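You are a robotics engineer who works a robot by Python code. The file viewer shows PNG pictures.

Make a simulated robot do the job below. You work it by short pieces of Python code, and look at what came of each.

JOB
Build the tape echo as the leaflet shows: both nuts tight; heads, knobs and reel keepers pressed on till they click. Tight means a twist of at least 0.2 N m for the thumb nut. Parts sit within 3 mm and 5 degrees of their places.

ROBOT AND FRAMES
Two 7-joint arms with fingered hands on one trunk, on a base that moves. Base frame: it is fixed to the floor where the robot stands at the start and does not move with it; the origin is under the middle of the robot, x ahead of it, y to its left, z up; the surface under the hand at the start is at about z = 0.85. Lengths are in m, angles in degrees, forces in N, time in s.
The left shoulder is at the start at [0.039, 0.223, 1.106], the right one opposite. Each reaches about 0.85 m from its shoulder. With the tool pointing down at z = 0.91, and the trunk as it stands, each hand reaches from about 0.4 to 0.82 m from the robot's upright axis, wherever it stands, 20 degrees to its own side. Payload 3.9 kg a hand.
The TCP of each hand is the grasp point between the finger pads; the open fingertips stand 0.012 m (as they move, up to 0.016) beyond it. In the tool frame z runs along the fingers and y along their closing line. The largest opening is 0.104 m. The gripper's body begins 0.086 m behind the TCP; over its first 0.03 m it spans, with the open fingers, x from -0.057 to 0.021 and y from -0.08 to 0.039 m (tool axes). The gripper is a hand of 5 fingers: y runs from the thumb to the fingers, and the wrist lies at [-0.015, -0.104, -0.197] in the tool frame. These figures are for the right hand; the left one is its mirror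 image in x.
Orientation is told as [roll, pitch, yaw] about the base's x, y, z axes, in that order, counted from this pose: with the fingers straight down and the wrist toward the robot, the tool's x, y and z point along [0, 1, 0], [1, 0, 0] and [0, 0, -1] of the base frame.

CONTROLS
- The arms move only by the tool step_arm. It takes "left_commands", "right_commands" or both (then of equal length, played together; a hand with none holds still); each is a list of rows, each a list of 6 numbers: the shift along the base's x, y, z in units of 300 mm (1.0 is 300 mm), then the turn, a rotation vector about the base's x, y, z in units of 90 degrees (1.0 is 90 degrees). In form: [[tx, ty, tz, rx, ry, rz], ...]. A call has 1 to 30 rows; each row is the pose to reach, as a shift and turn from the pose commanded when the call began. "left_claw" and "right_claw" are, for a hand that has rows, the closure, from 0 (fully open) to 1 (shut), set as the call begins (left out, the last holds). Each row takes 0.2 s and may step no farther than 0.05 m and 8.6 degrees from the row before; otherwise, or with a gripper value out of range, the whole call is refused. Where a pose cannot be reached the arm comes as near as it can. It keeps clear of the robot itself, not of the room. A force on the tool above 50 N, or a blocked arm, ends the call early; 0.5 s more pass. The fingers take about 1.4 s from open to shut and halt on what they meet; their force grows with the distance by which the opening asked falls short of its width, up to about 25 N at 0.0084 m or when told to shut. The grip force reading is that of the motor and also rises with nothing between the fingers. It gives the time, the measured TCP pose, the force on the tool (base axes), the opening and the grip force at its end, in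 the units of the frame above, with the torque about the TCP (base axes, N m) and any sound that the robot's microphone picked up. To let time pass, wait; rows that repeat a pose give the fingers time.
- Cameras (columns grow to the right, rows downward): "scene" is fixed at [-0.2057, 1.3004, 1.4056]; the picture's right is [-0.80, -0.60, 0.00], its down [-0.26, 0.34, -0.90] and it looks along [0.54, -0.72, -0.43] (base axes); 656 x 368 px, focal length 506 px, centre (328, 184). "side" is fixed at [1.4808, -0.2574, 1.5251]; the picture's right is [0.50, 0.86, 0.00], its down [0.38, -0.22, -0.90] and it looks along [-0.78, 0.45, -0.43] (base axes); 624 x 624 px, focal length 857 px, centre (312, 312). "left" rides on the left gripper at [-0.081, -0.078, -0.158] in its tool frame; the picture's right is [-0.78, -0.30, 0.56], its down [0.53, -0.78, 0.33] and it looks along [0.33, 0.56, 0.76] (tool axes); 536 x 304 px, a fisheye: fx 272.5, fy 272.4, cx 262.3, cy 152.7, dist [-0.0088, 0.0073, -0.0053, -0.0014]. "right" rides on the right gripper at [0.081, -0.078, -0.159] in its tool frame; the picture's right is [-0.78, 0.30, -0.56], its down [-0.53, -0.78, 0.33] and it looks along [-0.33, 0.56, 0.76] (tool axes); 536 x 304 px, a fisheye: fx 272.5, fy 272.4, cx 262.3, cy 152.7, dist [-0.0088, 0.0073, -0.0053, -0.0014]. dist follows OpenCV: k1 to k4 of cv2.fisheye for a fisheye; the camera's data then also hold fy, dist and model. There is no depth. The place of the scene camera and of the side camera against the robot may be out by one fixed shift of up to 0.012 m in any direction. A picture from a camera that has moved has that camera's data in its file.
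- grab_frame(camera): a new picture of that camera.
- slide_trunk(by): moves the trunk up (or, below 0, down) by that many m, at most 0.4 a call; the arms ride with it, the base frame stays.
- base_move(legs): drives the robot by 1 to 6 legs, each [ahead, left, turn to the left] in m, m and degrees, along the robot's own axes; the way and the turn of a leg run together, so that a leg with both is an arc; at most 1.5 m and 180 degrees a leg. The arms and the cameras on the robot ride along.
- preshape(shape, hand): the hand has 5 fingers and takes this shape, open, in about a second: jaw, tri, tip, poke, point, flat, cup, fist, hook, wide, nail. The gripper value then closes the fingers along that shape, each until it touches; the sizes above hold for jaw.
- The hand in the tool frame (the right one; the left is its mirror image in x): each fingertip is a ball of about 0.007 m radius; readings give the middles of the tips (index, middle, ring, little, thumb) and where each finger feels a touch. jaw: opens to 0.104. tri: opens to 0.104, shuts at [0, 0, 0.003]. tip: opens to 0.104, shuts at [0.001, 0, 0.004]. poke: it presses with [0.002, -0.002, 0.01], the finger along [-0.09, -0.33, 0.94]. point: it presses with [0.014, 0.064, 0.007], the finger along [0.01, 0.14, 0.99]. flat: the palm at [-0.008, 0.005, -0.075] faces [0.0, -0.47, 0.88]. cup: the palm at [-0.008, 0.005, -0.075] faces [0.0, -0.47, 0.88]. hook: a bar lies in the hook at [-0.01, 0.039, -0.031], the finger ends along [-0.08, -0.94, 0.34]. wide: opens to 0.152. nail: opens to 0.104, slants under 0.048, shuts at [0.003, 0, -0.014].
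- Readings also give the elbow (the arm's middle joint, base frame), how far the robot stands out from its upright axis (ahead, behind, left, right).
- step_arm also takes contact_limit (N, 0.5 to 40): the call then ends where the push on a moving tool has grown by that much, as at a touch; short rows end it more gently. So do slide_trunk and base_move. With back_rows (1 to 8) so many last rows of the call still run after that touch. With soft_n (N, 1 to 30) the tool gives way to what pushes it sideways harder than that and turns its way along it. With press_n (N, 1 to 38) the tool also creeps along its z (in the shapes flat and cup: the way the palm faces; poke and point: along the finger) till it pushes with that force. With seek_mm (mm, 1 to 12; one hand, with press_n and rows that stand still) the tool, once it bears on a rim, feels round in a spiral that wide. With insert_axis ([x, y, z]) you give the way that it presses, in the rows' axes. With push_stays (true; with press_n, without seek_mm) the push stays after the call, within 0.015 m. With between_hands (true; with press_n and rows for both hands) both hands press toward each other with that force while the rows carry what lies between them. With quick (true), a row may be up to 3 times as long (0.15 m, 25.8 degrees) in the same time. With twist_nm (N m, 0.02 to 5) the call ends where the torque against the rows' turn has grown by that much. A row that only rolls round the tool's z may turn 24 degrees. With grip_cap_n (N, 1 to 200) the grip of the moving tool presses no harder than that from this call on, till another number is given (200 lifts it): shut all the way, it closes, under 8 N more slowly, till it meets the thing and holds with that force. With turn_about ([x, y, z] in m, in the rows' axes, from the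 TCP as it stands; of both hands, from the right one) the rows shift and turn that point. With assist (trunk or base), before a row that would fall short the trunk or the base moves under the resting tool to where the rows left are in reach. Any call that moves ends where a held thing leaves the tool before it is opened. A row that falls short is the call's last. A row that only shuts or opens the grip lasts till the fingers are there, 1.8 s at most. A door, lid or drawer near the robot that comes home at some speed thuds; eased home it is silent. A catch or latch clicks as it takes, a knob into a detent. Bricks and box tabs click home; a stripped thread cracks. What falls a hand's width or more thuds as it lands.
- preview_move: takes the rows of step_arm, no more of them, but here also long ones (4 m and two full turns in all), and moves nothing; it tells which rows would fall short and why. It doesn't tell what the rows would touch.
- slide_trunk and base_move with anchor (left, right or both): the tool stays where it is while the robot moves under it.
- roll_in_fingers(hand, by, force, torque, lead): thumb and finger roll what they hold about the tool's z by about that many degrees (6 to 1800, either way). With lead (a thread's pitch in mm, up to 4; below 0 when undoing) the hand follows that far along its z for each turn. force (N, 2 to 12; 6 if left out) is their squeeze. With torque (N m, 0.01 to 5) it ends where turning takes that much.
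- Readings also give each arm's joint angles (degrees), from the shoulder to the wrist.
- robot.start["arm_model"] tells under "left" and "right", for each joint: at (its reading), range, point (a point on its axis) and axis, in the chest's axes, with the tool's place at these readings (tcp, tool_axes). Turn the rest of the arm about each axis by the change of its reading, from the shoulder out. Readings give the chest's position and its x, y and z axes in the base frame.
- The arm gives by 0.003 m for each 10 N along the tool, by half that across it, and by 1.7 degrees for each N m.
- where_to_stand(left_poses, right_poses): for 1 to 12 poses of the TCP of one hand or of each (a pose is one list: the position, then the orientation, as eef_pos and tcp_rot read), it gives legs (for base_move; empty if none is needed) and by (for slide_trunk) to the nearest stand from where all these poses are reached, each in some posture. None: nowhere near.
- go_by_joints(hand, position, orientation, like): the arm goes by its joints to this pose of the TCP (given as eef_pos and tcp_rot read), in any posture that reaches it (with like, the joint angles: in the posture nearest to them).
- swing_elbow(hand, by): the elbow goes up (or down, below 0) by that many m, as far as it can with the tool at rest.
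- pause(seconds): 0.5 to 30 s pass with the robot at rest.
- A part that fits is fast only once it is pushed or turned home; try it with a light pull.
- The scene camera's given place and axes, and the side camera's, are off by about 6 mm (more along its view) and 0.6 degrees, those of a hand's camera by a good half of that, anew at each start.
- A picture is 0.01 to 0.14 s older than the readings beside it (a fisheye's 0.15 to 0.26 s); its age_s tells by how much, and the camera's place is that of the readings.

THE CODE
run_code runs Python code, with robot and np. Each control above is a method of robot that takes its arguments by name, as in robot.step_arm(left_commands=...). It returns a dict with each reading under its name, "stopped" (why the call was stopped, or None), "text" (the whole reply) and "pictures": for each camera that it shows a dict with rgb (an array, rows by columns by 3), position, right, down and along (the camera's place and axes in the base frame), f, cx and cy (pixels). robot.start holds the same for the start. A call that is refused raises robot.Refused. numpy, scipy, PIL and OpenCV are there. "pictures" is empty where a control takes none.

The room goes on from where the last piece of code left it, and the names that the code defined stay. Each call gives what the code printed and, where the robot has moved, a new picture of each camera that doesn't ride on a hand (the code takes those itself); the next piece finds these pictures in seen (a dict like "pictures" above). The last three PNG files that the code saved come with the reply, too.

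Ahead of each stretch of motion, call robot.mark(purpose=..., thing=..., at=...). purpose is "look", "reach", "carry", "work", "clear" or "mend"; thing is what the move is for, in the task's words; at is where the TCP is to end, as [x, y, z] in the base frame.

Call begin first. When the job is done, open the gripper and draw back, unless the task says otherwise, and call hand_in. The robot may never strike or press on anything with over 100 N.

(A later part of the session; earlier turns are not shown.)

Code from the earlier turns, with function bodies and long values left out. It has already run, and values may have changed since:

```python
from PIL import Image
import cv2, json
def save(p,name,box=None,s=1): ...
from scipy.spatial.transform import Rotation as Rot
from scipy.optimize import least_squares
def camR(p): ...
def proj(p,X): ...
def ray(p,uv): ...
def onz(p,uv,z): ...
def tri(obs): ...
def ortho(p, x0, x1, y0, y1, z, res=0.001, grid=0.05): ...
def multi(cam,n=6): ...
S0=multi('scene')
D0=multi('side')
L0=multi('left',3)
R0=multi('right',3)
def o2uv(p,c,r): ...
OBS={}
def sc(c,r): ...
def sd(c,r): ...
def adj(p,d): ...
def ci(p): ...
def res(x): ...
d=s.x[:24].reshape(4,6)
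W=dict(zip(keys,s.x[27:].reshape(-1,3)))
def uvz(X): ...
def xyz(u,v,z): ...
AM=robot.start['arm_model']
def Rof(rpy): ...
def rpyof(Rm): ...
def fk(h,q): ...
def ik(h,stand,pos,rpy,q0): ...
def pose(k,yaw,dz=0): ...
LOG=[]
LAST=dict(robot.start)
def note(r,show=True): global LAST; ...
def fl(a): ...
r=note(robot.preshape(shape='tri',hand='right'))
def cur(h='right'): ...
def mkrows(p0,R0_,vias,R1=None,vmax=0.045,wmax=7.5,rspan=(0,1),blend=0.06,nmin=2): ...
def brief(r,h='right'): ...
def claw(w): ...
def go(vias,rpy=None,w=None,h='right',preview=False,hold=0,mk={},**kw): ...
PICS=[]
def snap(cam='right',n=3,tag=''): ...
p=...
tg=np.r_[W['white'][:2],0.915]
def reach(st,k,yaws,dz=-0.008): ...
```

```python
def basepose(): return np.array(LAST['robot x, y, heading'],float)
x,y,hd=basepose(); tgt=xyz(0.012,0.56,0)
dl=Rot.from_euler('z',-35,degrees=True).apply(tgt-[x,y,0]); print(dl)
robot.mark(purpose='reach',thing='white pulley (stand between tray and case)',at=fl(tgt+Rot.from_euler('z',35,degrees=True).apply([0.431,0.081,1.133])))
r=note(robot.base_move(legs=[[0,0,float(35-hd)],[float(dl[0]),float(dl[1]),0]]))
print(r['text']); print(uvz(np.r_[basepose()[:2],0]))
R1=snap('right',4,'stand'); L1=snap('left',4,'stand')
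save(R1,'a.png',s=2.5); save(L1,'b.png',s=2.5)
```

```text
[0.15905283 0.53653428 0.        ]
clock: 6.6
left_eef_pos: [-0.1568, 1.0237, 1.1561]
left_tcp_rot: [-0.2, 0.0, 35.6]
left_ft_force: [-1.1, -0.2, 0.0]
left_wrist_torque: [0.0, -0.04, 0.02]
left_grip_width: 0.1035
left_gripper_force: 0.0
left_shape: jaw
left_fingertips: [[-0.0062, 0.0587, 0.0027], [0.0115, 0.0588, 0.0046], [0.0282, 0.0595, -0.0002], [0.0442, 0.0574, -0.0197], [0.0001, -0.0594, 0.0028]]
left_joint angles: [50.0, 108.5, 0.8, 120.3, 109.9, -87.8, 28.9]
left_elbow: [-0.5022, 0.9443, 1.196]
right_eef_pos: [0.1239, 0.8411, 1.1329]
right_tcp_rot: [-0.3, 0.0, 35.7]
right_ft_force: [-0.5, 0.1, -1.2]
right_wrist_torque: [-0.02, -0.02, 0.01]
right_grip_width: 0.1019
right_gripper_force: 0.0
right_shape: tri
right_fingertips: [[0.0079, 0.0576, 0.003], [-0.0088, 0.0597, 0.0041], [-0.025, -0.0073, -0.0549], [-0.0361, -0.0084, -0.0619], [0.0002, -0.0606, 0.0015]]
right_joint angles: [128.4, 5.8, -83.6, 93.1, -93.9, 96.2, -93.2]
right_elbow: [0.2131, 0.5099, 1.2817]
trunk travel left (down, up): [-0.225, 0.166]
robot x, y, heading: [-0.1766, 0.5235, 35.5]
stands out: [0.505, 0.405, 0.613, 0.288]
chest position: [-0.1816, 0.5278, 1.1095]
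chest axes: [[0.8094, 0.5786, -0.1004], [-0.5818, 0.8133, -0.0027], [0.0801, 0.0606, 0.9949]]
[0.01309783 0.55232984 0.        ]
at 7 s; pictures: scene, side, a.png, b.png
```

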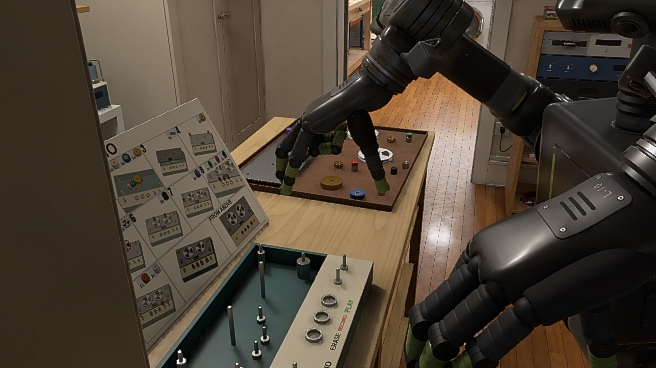

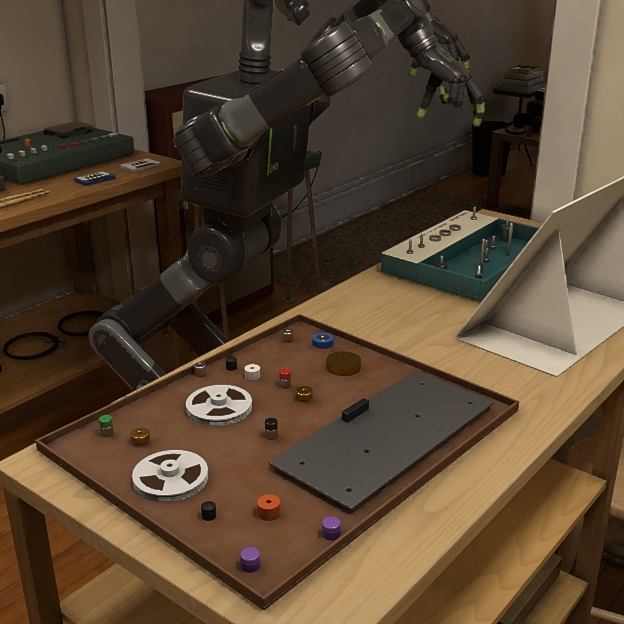

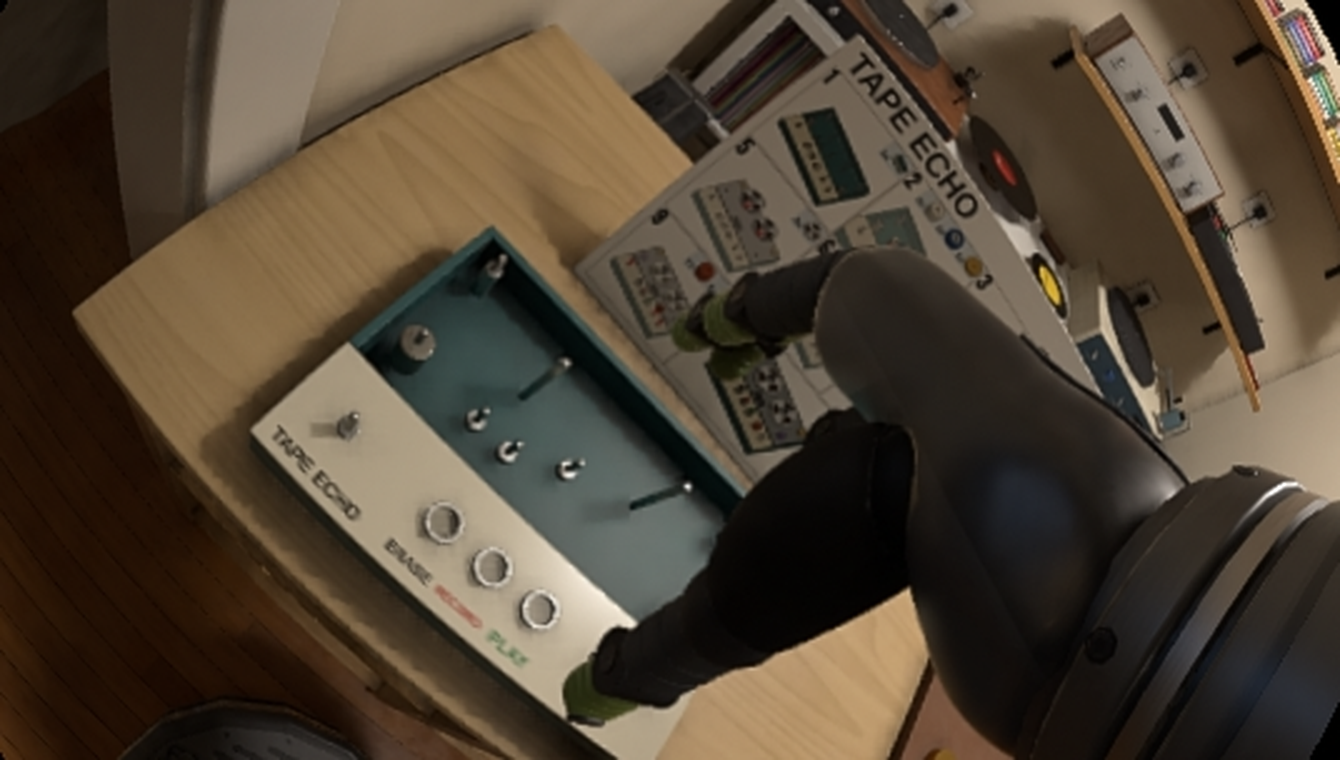

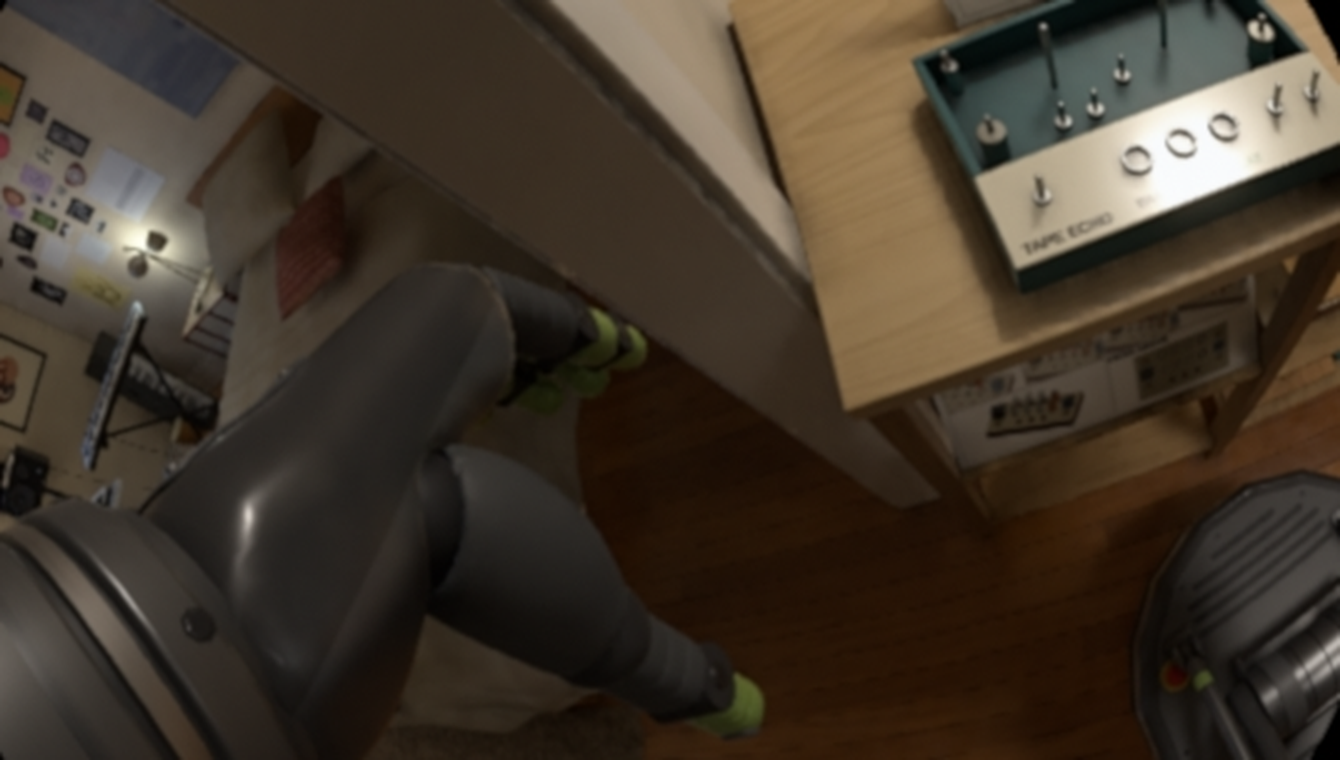

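```python
def view(p,X,size=0.05,px=300,mark=None,gain=1.0):
    # virtual upright pinhole view aimed at X; size = width in m at X
    o=np.asarray(p['position'],float); a=np.asarray(X)-o; D=np.linalg.norm(a); a/=D
    rt=np.cross(a,[0,0,1.]); rt/=np.linalg.norm(rt); dn=np.cross(a,rt); f=px*D/size
    g=(np.arange(px)-(px-1)/2)/f
    P=o+a+g[None,:,None]*rt+g[:,None,None]*dn
    uv=proj(p,P).astype(np.float32)
    im=cv2.remap(p['rgb'],uv[...,0],uv[...,1],cv2.INTER_CUBIC)
    if gain!=1: im=(255*(im/255.)**(1/gain)).astype(np.uint8)
    return dict(rgb=im,position=o,right=rt,down=dn,along=a,f=f,cx=(px-1)/2,cy=(px-1)/2)
def circ(c,r,n=48):
    t=np.linspace(0,2*np.pi,n,endpoint=False); return np.asarray(c)+r*np.stack([np.cos(t),np.sin(t),0*t],1)
def dots(v,X,col=(255,0,0),rad=1):
    for q in proj(v,np.atleast_2d(X)): cv2.circle(v['rgb'],(int(round(q[0]*8)),int(round(q[1]*8))),int(rad*8),col,-1,cv2.LINE_AA,3)
def label(v,t): cv2.putText(v['rgb'],t,(3,14),0,0.5,(255,255,0),1,cv2.LINE_AA)
def sheet(vs,name,cols=5):
    ims=[v['rgb'] if isinstance(v,dict) else v for v in vs]
    while len(ims)%cols: ims.append(np.zeros_like(ims[0]))
    Image.fromarray(np.vstack([np.hstack(ims[i:i+cols]) for i in range(0,len(ims),cols)])).save(name)
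v=view(R1,xyz(0.72,0.76,0.985),0.36,1100,gain=1.3); save(v,'a.png')
def toolpose(p):
    s=p['state']; h=p['cam']; return np.array(s[h+'_eef_pos']),Rof(s[h+'_tcp_rot'])
HE={}
for nm,p0,dd in (('right',R0,d[2]),('left',L0,d[3])):
    Rm=camR(p0); HE[nm]=np.r_[Rm@dd[:3],Rm@dd[3:]]   # correction in camera axes
def cor(p,he=None):
    if 'cam' not in p or p['cam'] not in HE: return p
    he=HE[p['cam']] if he is None else he; Rm=camR(p)
    return adj(p,np.r_[Rm.T@he[:3],Rm.T@he[3:]])
ck=['aW','aB','aF','spL','spR','gL','tL','kL','sK','sR','sG','kO','kR','gR','tR']
for p,nm in ((R1,'b.png'),(L1,'c.png')):
    vs=[]
    for k in ck:
        v=view(cor(p),W[k],0.056,280,gain=1.3); dots(v,W[k],rad=2); label(v,k); vs.append(v)
    sheet(vs,nm)
```

```text
at 7 s; pictures: a.png, b.png, c.png
```

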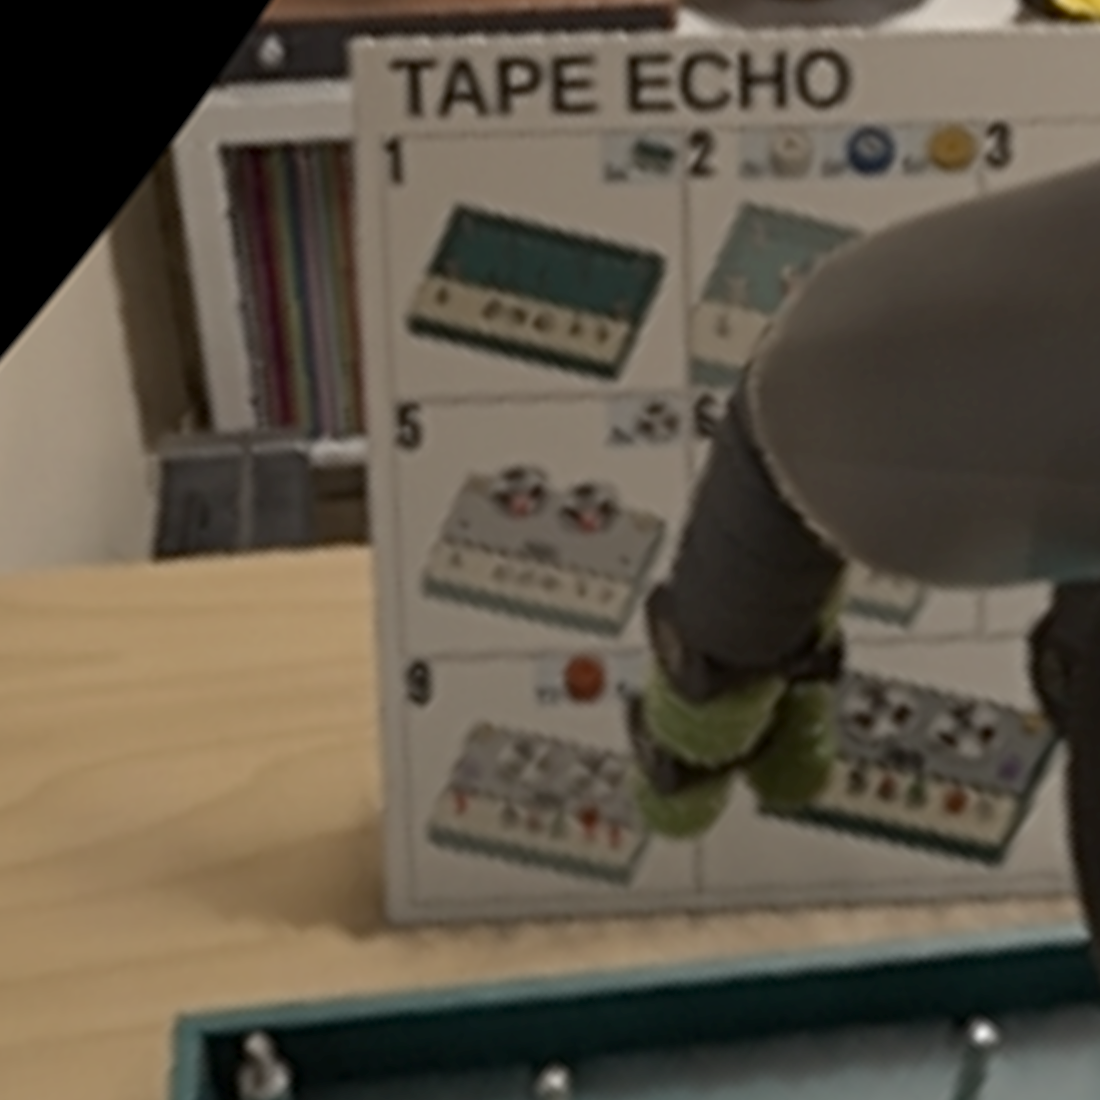

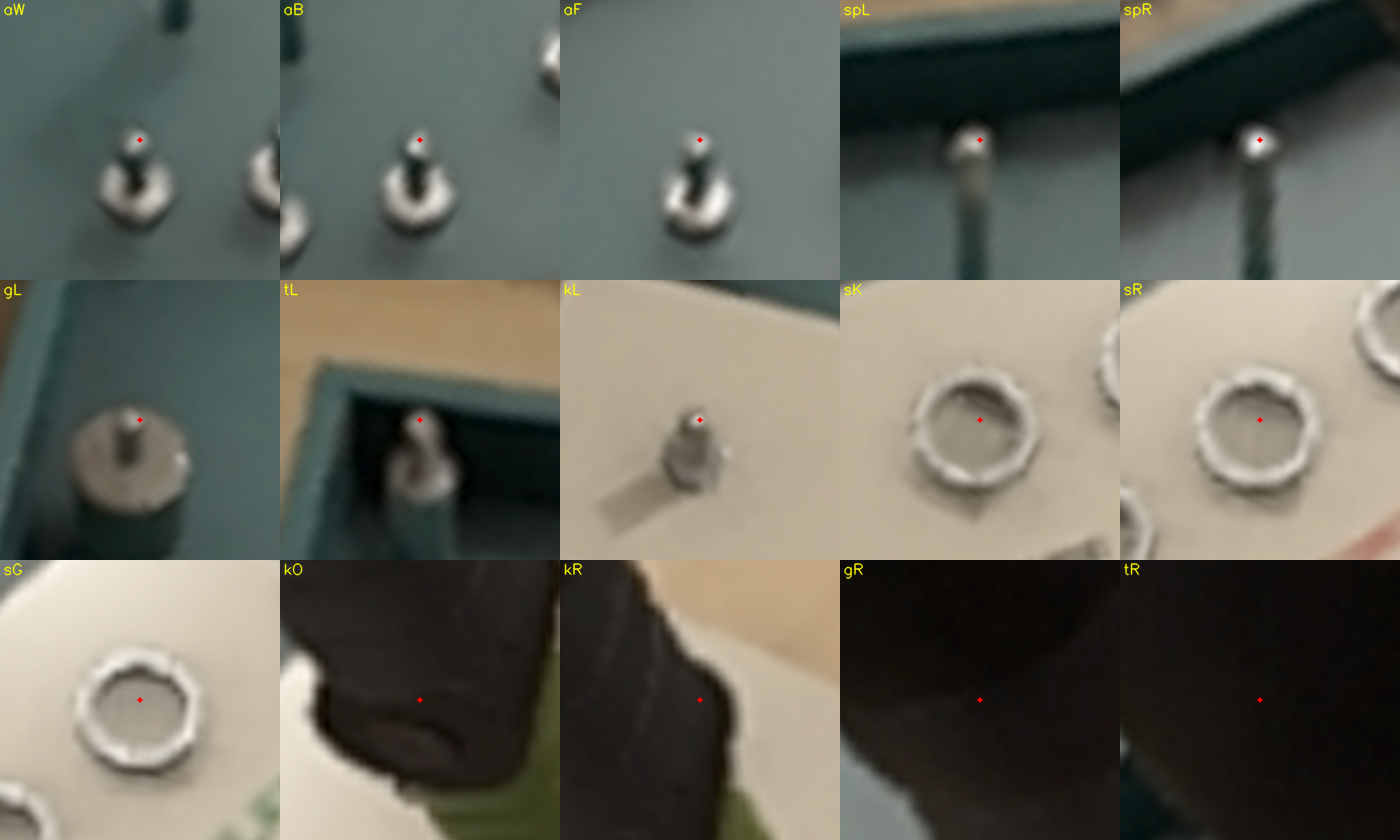

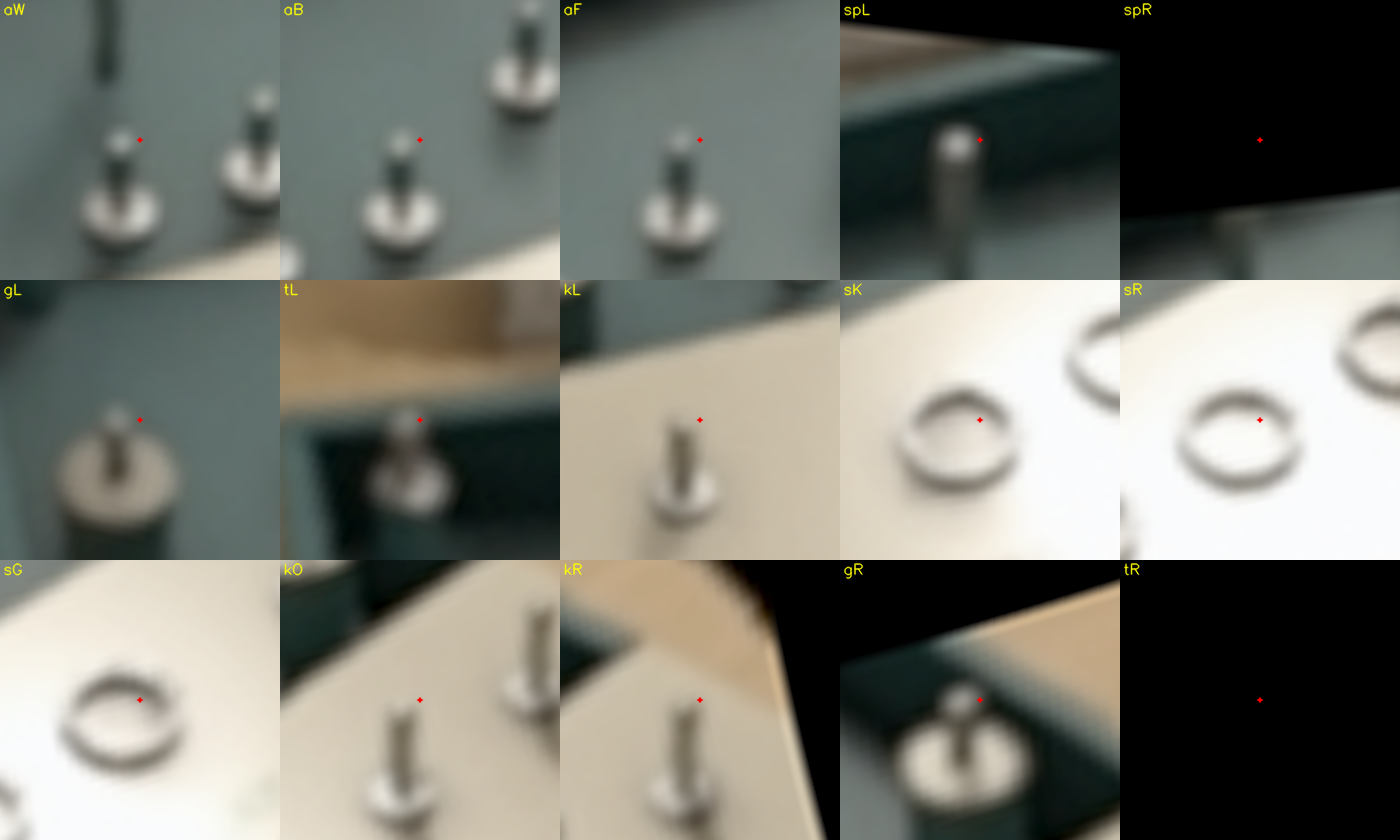

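```python
D0['cam']='side'; S0['cam']='scene'
OB=[]
for k,ob in OBS.items():
    for p,uv in ob: OB.append((p,k,np.array(uv,float),0.5))
def addobs(p,v,k,xy,sig=0.3):
    X=v['position']+ray(v,xy)*0.3
    OB.append((p,k,proj(cor(p),X),sig))
for p,dd in ((R1,dict(aW=(136,144),aB=(137,146),aF=(138,146),spL=(133,144),spR=(138,143),gL=(131,140),tL=(141,144),kL=(135,138),sK=(135,148),sR=(137,148),sG=(139,150))),
             (L1,dict(aW=(121,144),aB=(121,146),aF=(120,144),spL=(116,144),gL=(116,141),tL=(126,144),kL=(122,142),sK=(119,154),sR=(120,155),sG=(122,157),kO=(121,151),kR=(124,148),gR=(121,141)))):
    for k,xy in dd.items(): addobs(p,view(cor(p),W[k],0.056,280),k,xy,0.4)
OB.append((S0,'tL',sc(199,631),0.5))
FIX={'side':d[0].copy(),'scene':d[1].copy()}
def cor(p,he=None):
    c=p.get('cam')
    if c in FIX: return adj(p,FIX[c] if he is None else he)
    if c not in HE: return p
    he=HE[c] if he is None else he; Rm=camR(p)
    return adj(p,np.r_[Rm.T@he[:3],Rm.T@he[3:]])
PRI={}
def BA(verbose=True):
    names=sorted({o[1] for o in OB}); pics=[]
    for o in OB:
        if not any(o[0] is q for q in pics): pics.append(o[0])
    grp=[[o for o in OB if o[0] is p] for p in pics]
    idx=[np.array([names.index(o[1]) for o in g]) for g in grp]; uvs=[np.array([o[2] for o in g]) for g in grp]; sg=[np.array([o[3] for o in g])[:,None] for g in grp]
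    cn=['side','scene','right','left']; nP=len(pics)
    def f(x,det=False):
        c=x[:24].reshape(4,6); sh=x[24:27]; pp=x[27:27+6*nP].reshape(-1,6); X=x[27+6*nP:].reshape(-1,3); r=[]; E=[]
        for i,p in enumerate(pics):
            q=cor(p,c[cn.index(p['cam'])])
            if p['cam'] in HE: q=adj(q,pp[i])
            e=proj(q,X[idx[i]])-uvs[i]; E.append(e); r.append((e/sg[i]).ravel())
        if det: return E
        r+=[((c[:2,:3]-sh)/0.005).ravel(),(c[:2,3:]/0.007).ravel(),(c[2:,:3]/0.0025).ravel(),(c[2:,3:]/0.004).ravel(),sh/0.006,(pp[:,:3]/0.0003).ravel(),(pp[:,3:]/0.001).ravel()]
        for g in (['h%d'%i for i in range(1,7)],['aW','aB','aF'],['spL','spR'],['gL','gR'],['tL','tR'],['kL','kO','kR'],['sK','sR','sG'],['red','green','black'],['nutA','nutB'],['reelA','reelB'],['keepA','keepB'],['purpA','purpB'],['knobA','knobB']):
            z=np.array([X[names.index(k),2] for k in g]); r.append((z-z.mean())/0.0002)
        for k,(v,s) in PRI.items(): r.append((X[names.index(k)]-v)/s)
        return np.concatenate(r)
    x0=np.r_[FIX['side'],FIX['scene'],HE['right'],HE['left'],np.zeros(3+6*nP),np.array([W[k] for k in names]).ravel()]
    s=least_squares(f,x0,loss='soft_l1',x_scale=0.001,max_nfev=30)
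    c=s.x[:24].reshape(4,6); FIX['side'],FIX['scene'],HE['right'],HE['left']=[a.copy() for a in c]
    X=s.x[27+6*nP:].reshape(-1,3); old=dict(W)
    for k,a in zip(names,X): W[k]=a
    if verbose:
        print('cams mm',np.round(c[:,:3]*1000,1).tolist(),'deg',np.round(np.degrees(c[:,3:]),2).tolist())
        print([(p['cam'][0]+p.get('tag',''),round(float(np.sqrt(np.mean(e**2))),2)) for p,e in zip(pics,f(s.x,True))])
        pp=s.x[27:27+6*nP].reshape(-1,6); print('max pic shift',np.abs(pp[:,:3]).max()*1000,np.degrees(np.abs(pp[:,3:]).max()))
    return old
def showW(ks,old=None):
    for k in ks: print(k,np.round(W[k],4),'uv',np.round(uvz(W[k])[:2],4),'' if old is None else np.round((W[k]-old[k])*1000,1))
old=BA(); showW(ck+['white','blue','fly'],old)
tg=np.r_[W['white'][:2],0.915]
go([tg+[-0.02,0.05,0.1],tg],[0,0,-10],preview=True,mk=dict(blend=0.15))
```

```text
cams mm [[1.9, -4.2, 8.1], [-6.0, -2.6, 0.7], [-2.0, 1.3, -0.9], [0.1, -1.4, 0.2]] deg [[-0.07, -0.13, 0.3], [0.25, 0.05, 0.04], [-0.19, -0.26, 0.14], [0.13, 0.24, -0.06]]
[('s', 0.17), ('s', 0.24), ('rstart', 0.21), ('lstart', 0.3), ('rstand', 0.1), ('lstand', 0.18)]
max pic shift 0.19259108226975347 0.060640837176344206
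aW [0.207  0.9162 0.8885] uv [0.5079 0.7901] [-1.   1.7 -1.9]
aB [0.2184 0.8873 0.8886] uv [0.5087 0.7591] [-0.9  1.6 -2.4]
aF [0.2551 0.8577 0.8885] uv [0.5331 0.7188] [-0.9  1.6 -1.8]
spL [0.2528 0.9194 0.9308] uv [0.552  0.7775] [-1.1  2.3 -1.7]
spR [0.2945 0.8105 0.9308] uv [0.5539 0.6609] [-0.6  1.5 -1.6]
gL [0.1822 0.9748 0.9082] uv [0.5046 0.8537] [-1.2  2.5 -1.6]
tL [0.2579 1.0076 0.9105] uv [0.587  0.8586] [-1.1  0.2 -1.5]
kL [0.1144 0.9383 0.9213] uv [0.4284 0.8426] [-0.8  1.9 -1.9]
sK [0.1427 0.8632 0.8993] uv [0.4293 0.7624] [-1.7  2.  -2.3]
sR [0.157  0.8258 0.8993] uv [0.43   0.7223] [-1.7  1.9 -1.9]
sG [0.1714 0.7884 0.8993] uv [0.4307 0.6822] [-1.8  1.8 -2.3]
kO [0.1914 0.7383 0.9213] uv [0.4324 0.6283] [-1.2  1.7 -1.7]
kR [0.206  0.6995 0.9213] uv [0.4328 0.5869] [-0.8  1.1 -1.7]
gR [0.2792 0.7222 0.9082] uv [0.5094 0.5832] [-0.3  1.2 -1.4]
tR [0.3571 0.7488 0.9104] uv [0.5916 0.5815] [-0.7  1.6 -1.3]
white [0.4245 0.2406 0.8689] uv [0.4812 0.0809] [-0.5  0.3 -1.4]
blue [0.3838 0.3923 0.8647] uv [0.4948 0.2374] [-0.6  0.7 -1.5]
fly [0.4704 0.3805 0.8674] uv [0.5722 0.1967] [-0.4  0.6 -1.4]
20 rows; every row is in reach
right fingertips at the last pose, as now bent (base frame): [[0.483, 0.236, 0.913], [0.481, 0.219, 0.912], [0.413, 0.215, 0.971], [0.41, 0.204, 0.978], [0.366, 0.249, 0.914]]
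at 7 s; pictures: scene, side
```

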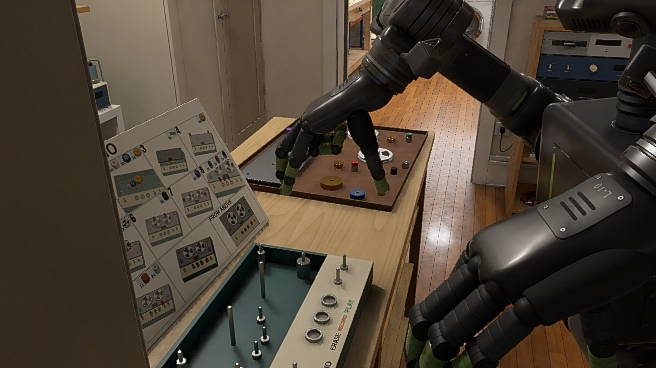

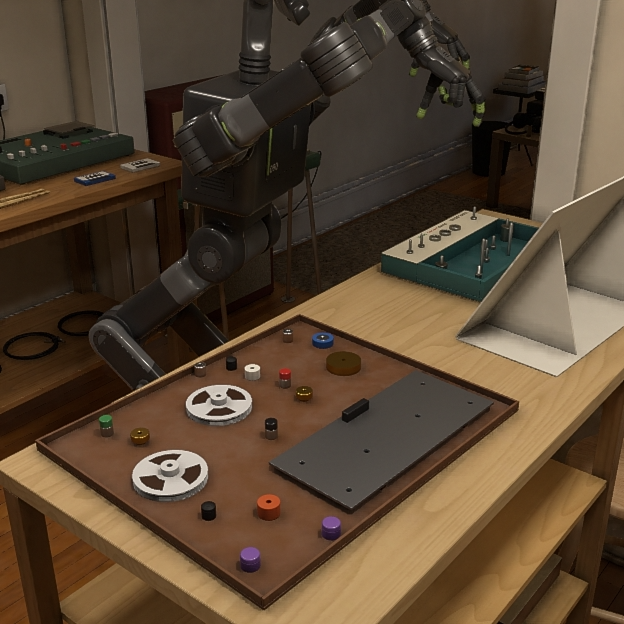

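```python
robot.mark(purpose='reach',thing='white pulley',at=fl(np.r_[W['white'][:2],0.862]))
r=go([tg+[-0.02,0.05,0.1],tg],[0,0,-10],w=0.046,mk=dict(blend=0.15))
print(r['right_fingertips'],r['right_joint angles'],r['right_elbow'],r['chest position'],list(r['pictures']))
R2=snap('right',4,'overwhite'); save(R2,'a.png',s=2.5)
tk=['white','red','nutA','fly','blue','knobA','keepA','knobB','reelA','black','h1','h2','h3','h4','h6']
vs=[]
for k in tk:
    v=view(cor(R2),W[k],0.056,280,gain=1.3); dots(v,W[k],rad=2); label(v,k); vs.append(v)
sheet(vs,'b.png')
```

```text
t 11.8 stopped: None | pos [0.4261, 0.2404, 0.9155] rot [0.5, 0.1, -10.0] F [0.8, 0.0, 0.5] T [0.03, 0.05, 0.02] w 0.0451 g 0.1
   extra {"right joints allow a turn about the tool's z of": [70.0, -30.0]}
[[0.0088, 0.0301, 0.0039], [-0.0081, 0.0294, 0.0039], [-0.025, -0.0073, -0.0549], [-0.0361, -0.0084, -0.0619], [-0.0002, -0.03, 0.0029]] [117.6, 111.9, -103.2, 117.8, -122.6, 76.8, -127.0] [0.0866, 0.0573, 1.062] [-0.1798, 0.5239, 1.1089] []
at 12 s; pictures: scene, side, a.png, b.png
```

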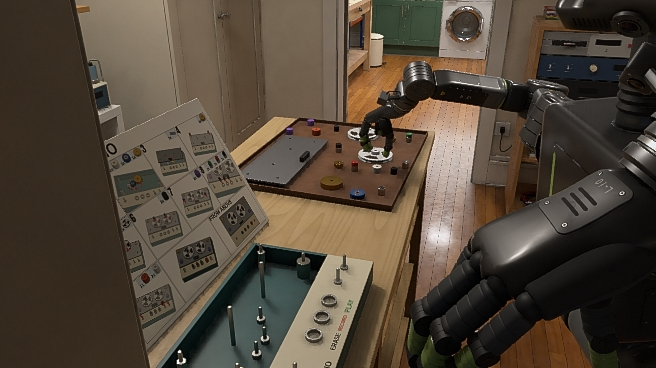

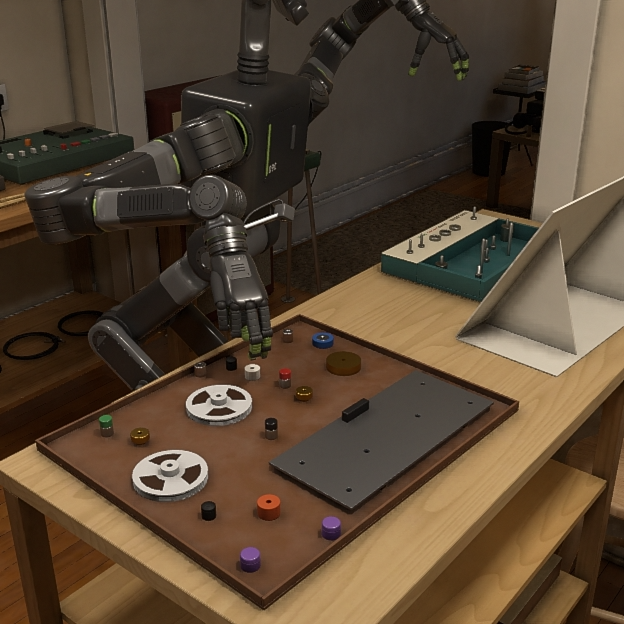

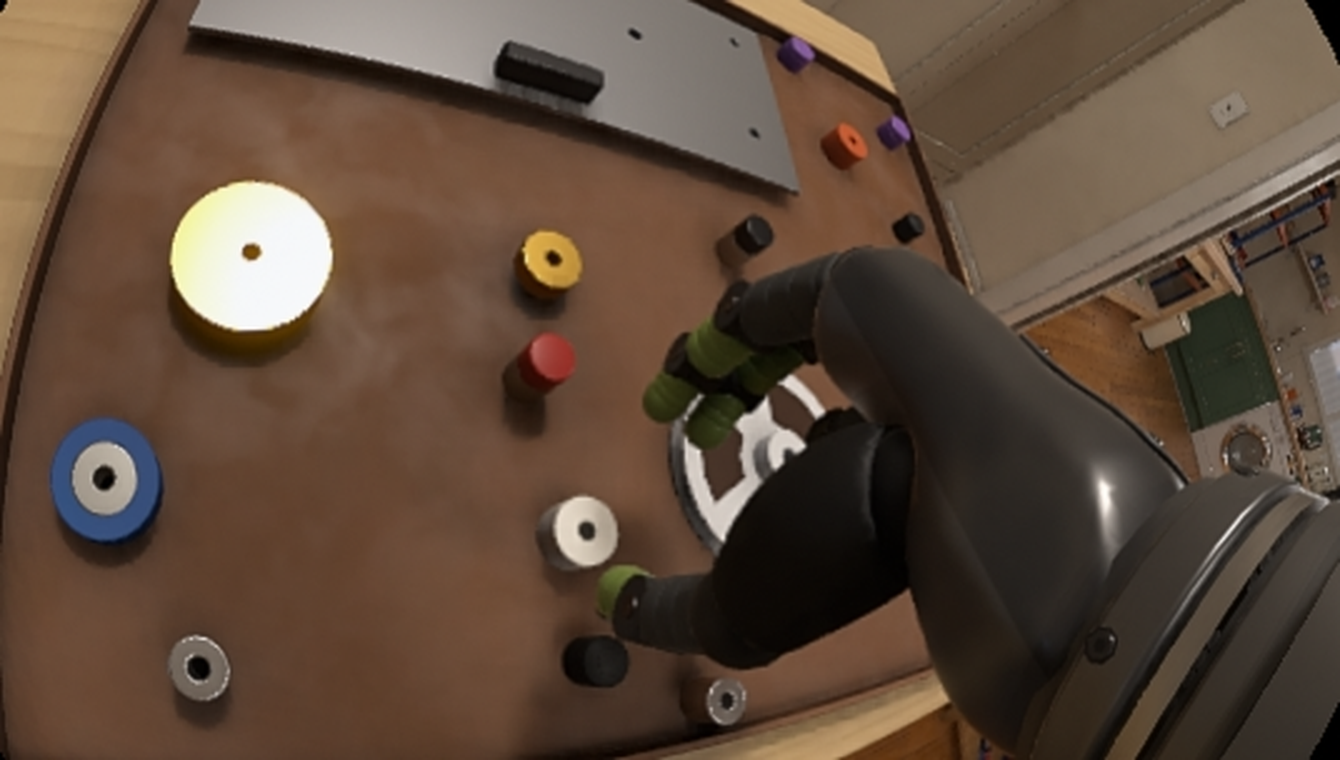

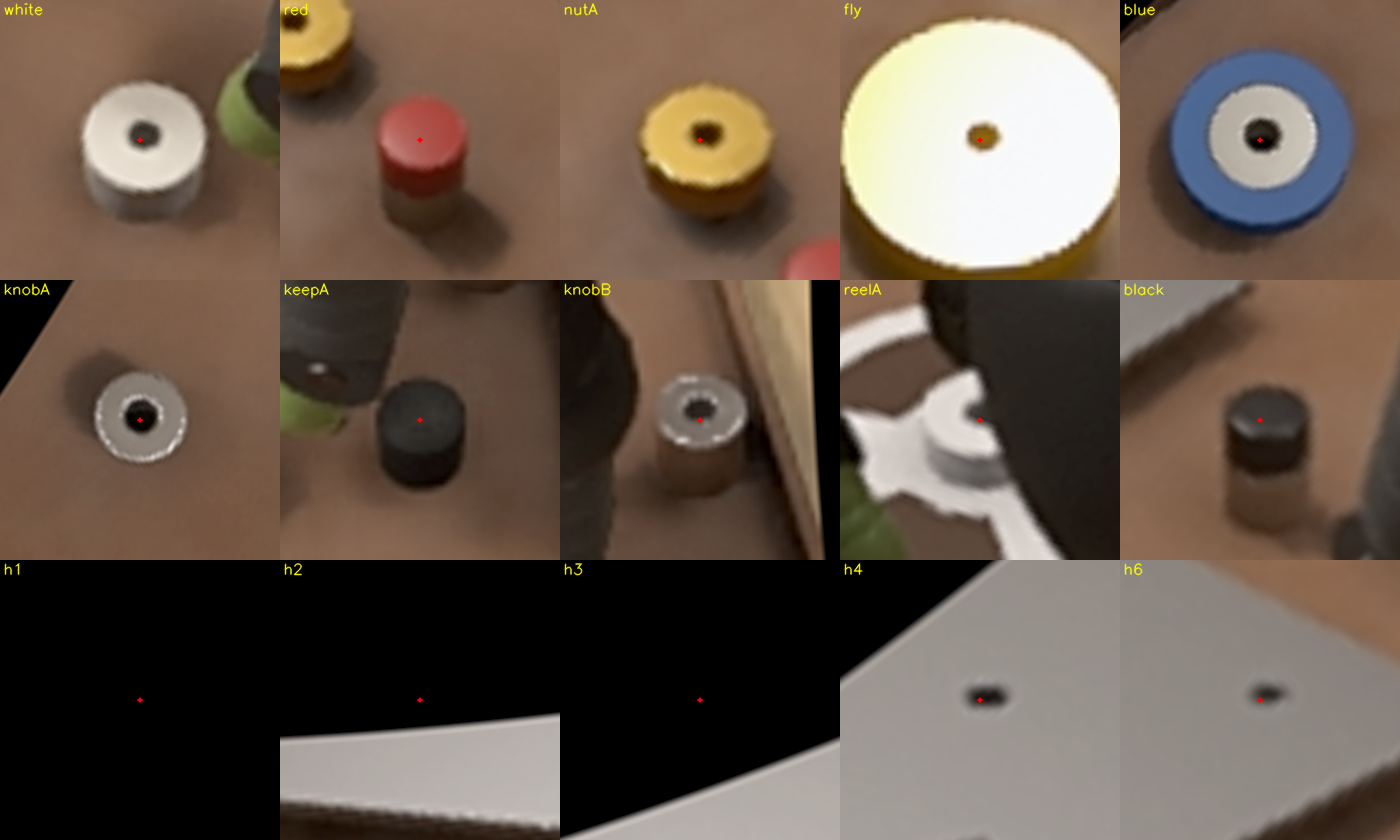

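```python
def addtiles(p,dd,sig=0.3,size=0.056,px=280):
    for k,xy in dd.items(): addobs(p,view(cor(p),W[k],size,px),k,xy,sig)
addtiles(R2,dict(white=(144,134),red=(142,132),nutA=(146,134),fly=(143,136),blue=(142,134),knobA=(141,136),keepA=(141,135),knobB=(141,130),black=(146,130),h4=(146,137),h6=(147,134)))
old=BA(); showW(['white','blue','fly','red','nutA','aW','aB','aF'],old)
from scipy.ndimage import map_coordinates
def samp(p,X):
    uv=proj(p,X); im=p['rgb'].astype(np.float32)
    sh=uv.shape[:-1]; m=uv.reshape(-1,1,2).astype(np.float32)
    return np.stack([map_coordinates(im[...,c],[m[:,0,1],m[:,0,0]],order=1,mode='nearest') for c in range(3)],-1).reshape(sh+(3,))
def fitcirc(p,c,r,arcs=None,search=0.0025,freer=True,it=3,ax=None):
    # circle in a horizontal plane at height c[2]; arcs in degrees, 0 = away from the camera, counted anticlockwise from above
    c=np.array(c,float); a=c-p['position']; a0=np.arctan2(a[1],a[0])
    t=np.concatenate([np.radians(np.arange(lo,hi,4.)) for lo,hi in (arcs or [(0,360)])])+a0
    n=np.stack([np.cos(t),np.sin(t),0*t],1)
    for i in range(it):
        s=np.arange(-search,search+1e-9,0.00005)
        I=samp(p,c+n[:,None]*(r+s)[None,:,None]); I=cv2.GaussianBlur(I,(0,0),sigmaX=5,sigmaY=0.5)
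        g=np.linalg.norm(np.gradient(I,axis=1),axis=2); g[:,:3]=0; g[:,-3:]=0
        g2=g*np.exp(-(s/search)**2*0.7); j=g2.argmax(1); w=np.sqrt(g[np.arange(len(t)),j]/(g.max()+1e-9))
        E=c+n*(r+s[j])[:,None]
        f=lambda x:w*(np.hypot(E[:,0]-x[0],E[:,1]-x[1])-(x[2] if freer else r))/0.00025
        o=least_squares(f,[c[0],c[1],r],loss='cauchy',x_scale=0.001); c[:2]=o.x[:2]
        if freer: r=o.x[2]
        search=max(search*0.6,0.001)
    return c,r,E,float(np.median(np.abs(o.fun))*0.25)
vs=[]
for k,r0 in (('white',0.0125),('blue',0.018),('fly',0.028),('nutA',0.013),('knobA',0.009)):
    p=cor(R2); c,r_,E,e=fitcirc(p,W[k],r0); c2,r2,E2,e2=fitcirc(p,W[k],0.0033,search=0.0015)
    print(k,np.round((c-W[k])*1000,2),round(r_*1000,2),round(e,2),'hole',np.round((c2-W[k])*1000,2),round(r2*1000,2))
    v=view(p,W[k],0.066,400); dots(v,circ(c,r_)); dots(v,circ(c,r_)[::2]-[0,0,W[k][2]-0.853],(0,255,0)); vs.append(v)
P_,Rt=toolpose(R2); v=view(cor(R2),P_,0.11,400,gain=1.4)
def ball(v,X,r=0.007,col=(255,0,0)):
    dots(v,X+r*(np.cos(np.linspace(0,6.28,24))[:,None]*v['right']+np.sin(np.linspace(0,6.28,24))[:,None]*v['down']),col)
for i in (0,1,4): ball(v,P_+Rt@np.array(R2['state']['right_fingertips'][i]))
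vs.append(v); sheet(vs,'a.png',3)
```

```text
cams mm [[-1.8, -3.8, 6.7], [-6.0, -3.8, -0.2], [-2.4, 3.5, -0.8], [0.0, -1.2, -0.4]] deg [[-0.1, -0.06, 0.26], [0.17, 0.09, 0.02], [-0.04, -0.33, 0.13], [0.07, 0.31, -0.01]]
[('s', 0.21), ('s', 0.25), ('rstart', 0.29), ('lstart', 0.29), ('rstand', 0.09), ('lstand', 0.18), ('roverwhite', 0.07)]
max pic shift 0.18480681763703652 0.12396983789666473
white [0.4225 0.2401 0.87  ] uv [0.4792 0.0811] [-2.  -0.5  1.1]
blue [0.3826 0.3923 0.8658] uv [0.4937 0.2378] [-1.1  0.1  1.1]
fly [0.4687 0.3799 0.8683] uv [0.5704 0.1966] [-1.7 -0.7  0.9]
red [0.4737 0.2707 0.8797] uv [0.5377 0.0924] [-1.5 -0.5  1.2]
nutA [0.521  0.278  0.8682] uv [0.5847 0.083 ] [-2.1 -0.8  1. ]
aW [0.2054 0.9153 0.8892] uv [0.506  0.7898] [-1.6 -1.   0.7]
aB [0.2167 0.8864 0.8893] uv [0.5069 0.7589] [-1.7 -0.9  0.7]
aF [0.2533 0.857  0.8892] uv [0.5311 0.7187] [-1.8 -0.8  0.7]
white [-0.19 -0.07  0.  ] 12.02 0.04 hole [-0.21 -0.11  0.  ] 3.2
blue [-0.08 -0.24  0.  ] 17.79 0.04 hole [ 0.02 -0.18  0.  ] 3.65
fly [ 0.02 -0.28  0.  ] 28.24 0.05 hole [-0.05 -0.12  0.  ] 3.15
nutA [-0.28 -0.3   0.  ] 12.52 0.05 hole [ 0.17 -0.49  0.  ] 3.24
knobA [ 0.   -0.15  0.  ] 8.93 0.04 hole [-0.05 -0.04  0.  ] 3.36
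at 12 s; pictures: a.png
```

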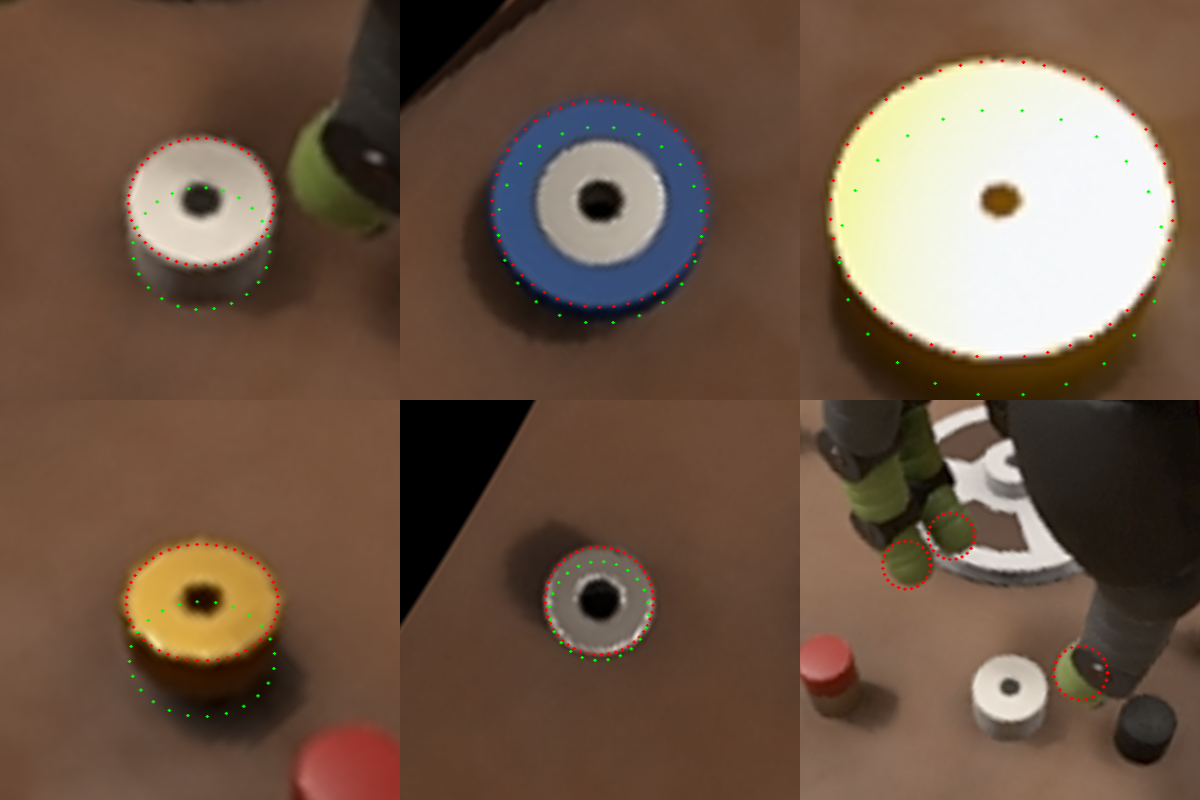

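```python
def tool_target(c,yaw,off): 
    return np.asarray(c,float)-Rof([0,0,yaw])@np.asarray(off,float)
def grip(w=0,h='right',n=1,**kw):
    r=note(robot.step_arm(**{h+'_commands':[[0.]*6]*n,h+'_claw':claw(w)},**kw)); brief(r,h); print('   tips',r[h+'_fingertips']); return r
tg=tool_target([W['white'][0],W['white'][1],0.867],-10,[0,0.001,0])
r=go(tg,[0,0,-10],mk=dict(vmax=0.02))
print(np.round((cur()[0]-tg)*1000,1))
R3=snap('right',3,'atwhite')
p=cor(R3); c,r_,E,e=fitcirc(p,W['white'],0.012); P_,Rt=cur(); print(c,r_,np.round(Rt.T@(c-P_)*1000,1))
v=view(p,W['white'],0.08,600,gain=1.3); dots(v,circ(c,r_)); 
for i in (0,1,4): ball(v,P_+Rt@np.array(LAST['right_fingertips'][i]))
save(v,'a.png')
```

```text
t 13.0 stopped: None | pos [0.4196, 0.2375, 0.8679] rot [-0.1, 0.0, -9.9] F [-0.8, -1.0, 0.7] T [-0.01, 0.03, 0.01] w 0.0451 g 0.0
   extra {"right joints allow a turn about the tool's z of": [310.0, -30.0]}
[-2.  -2.8  0.9]
[0.4196669  0.24197149 0.86999255] 0.011777232512735353 [ 4.4 -0.7 -2.1]
at 13 s; pictures: scene, side, a.png
```

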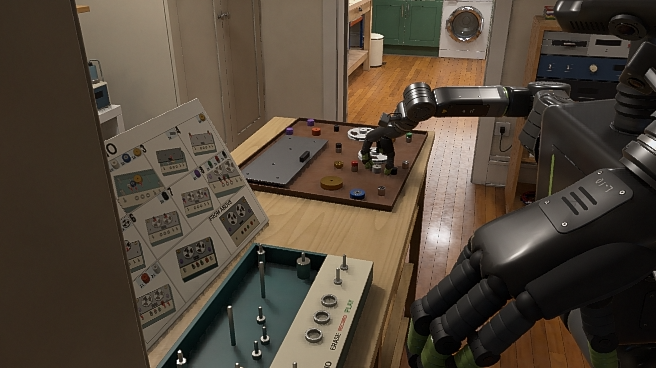

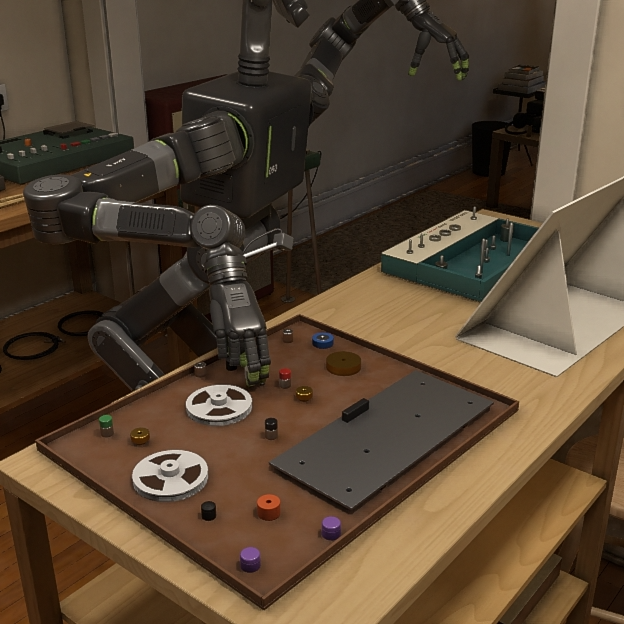

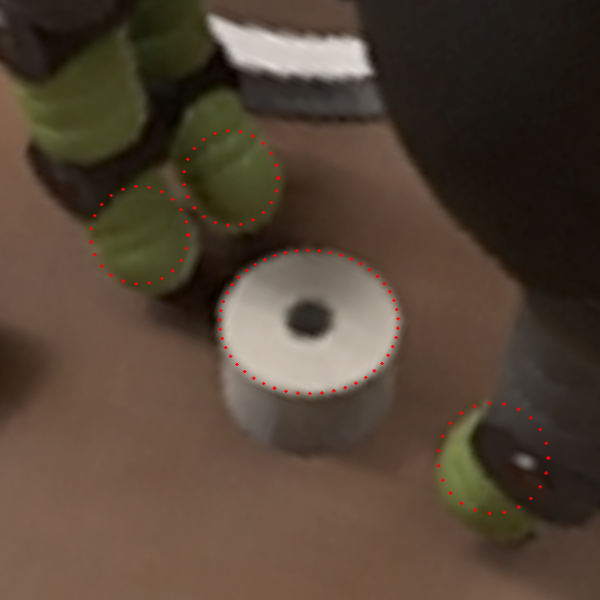

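```python
def tcp_from_cam(p):
    # TCP pose from the camera's given place
    Rt=camR(p).T@RC; return np.asarray(p['position'])-Rt@TC,Rt
P_,Rt=toolpose(R0); 
Rs=[];Ts=[]
p=robot.start['pictures']['right']; RC=camR(p)@Rt; TC=Rt.T@(p['position']-P_); print(np.round(RC,4),TC)
for q in (R0,R1,R2,R3):
    a,b=tcp_from_cam(q); print(q['tag'],np.round(a,4),np.round(rpyof(b),2),q['state']['right_eef_pos'],q['state']['right_tcp_rot'],q['age_s'])
for i in range(3):
    g=robot.grab_frame(camera='right'); q=g['pictures']['right']; q['cam']='right'; a,b=tcp_from_cam(q)
    c,r_,E,e=fitcirc(cor(q),W['white'],0.012)
    print(g['text'],g['taken'],np.round(a,4),np.round(rpyof(b),2),q['age_s'],np.round(c,4),r_)
```

```text
[[-0.7758  0.2948 -0.558 ]
 [-0.5353 -0.7755  0.3343]
 [-0.3341  0.5581  0.7595]] [ 0.08142372 -0.07835279 -0.15836981]
start [0.4282 0.0806 1.1331] [-0.1  0.2  0. ] [0.4282, 0.0806, 1.1331] [-0.1, 0.2, 0.0] 0.213
stand [0.1229 0.8386 1.1336] [-0.14  0.27 35.53] [0.1239, 0.8411, 1.1329] [-0.3, 0.0, 35.7] 0.207
overwhite [0.4251 0.2405 0.9161] [  0.58   0.19 -10.13] [0.4261, 0.2404, 0.9155] [0.5, 0.1, -10.0] 0.207
atwhite [0.4185 0.2381 0.8657] [ -0.11   0.15 -10.11] [0.4196, 0.2375, 0.8679] [-0.1, 0.0, -9.9] 0.189
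taken  [0.4185 0.2381 0.8657] [ -0.11   0.15 -10.11] 0.189 [0.4197 0.242  0.87  ] 0.01177790624486186
taken  [0.4185 0.2381 0.8657] [ -0.11   0.15 -10.11] 0.189 [0.4197 0.242  0.87  ] 0.011777430307222296
taken  [0.4185 0.2381 0.8657] [ -0.11   0.15 -10.11] 0.189 [0.4197 0.242  0.87  ] 0.011779791291439228
at 13 s; pictures: none, as the robot has not moved
```

```python
r=note(robot.pause(seconds=0.5)); brief(r)
R3=snap('right',3,'atwhite'); a,b=tcp_from_cam(R3); print(np.round(a,4),np.round(rpyof(b),2),R3['age_s'])
p=cor(R3); c,r_,E,e=fitcirc(p,W['white'],0.012); print(c,r_,np.round(b.T@(c-a)*1000,1))
print(tg)
```

```text
t 13.5 stopped: None | pos [0.4196, 0.2376, 0.868] rot [-0.1, 0.0, -9.9] F [0.8, -0.4, -0.5] T [0.01, -0.02, -0.02] w 0.0451 g 0.1
   extra {'left_mean force': [-0.03, -0.04, -0.18], 'right_mean force': [0.0, 0.14, 0.25]}
[0.4185 0.2382 0.8659] [ -0.11   0.15 -10.09] 0.198
[0.42143429 0.23993847 0.86999255] 0.011995976536358253 [ 2.2  2.6 -4.1]
[0.42155025 0.24029554 0.867     ]
at 13 s; pictures: scene, side
```

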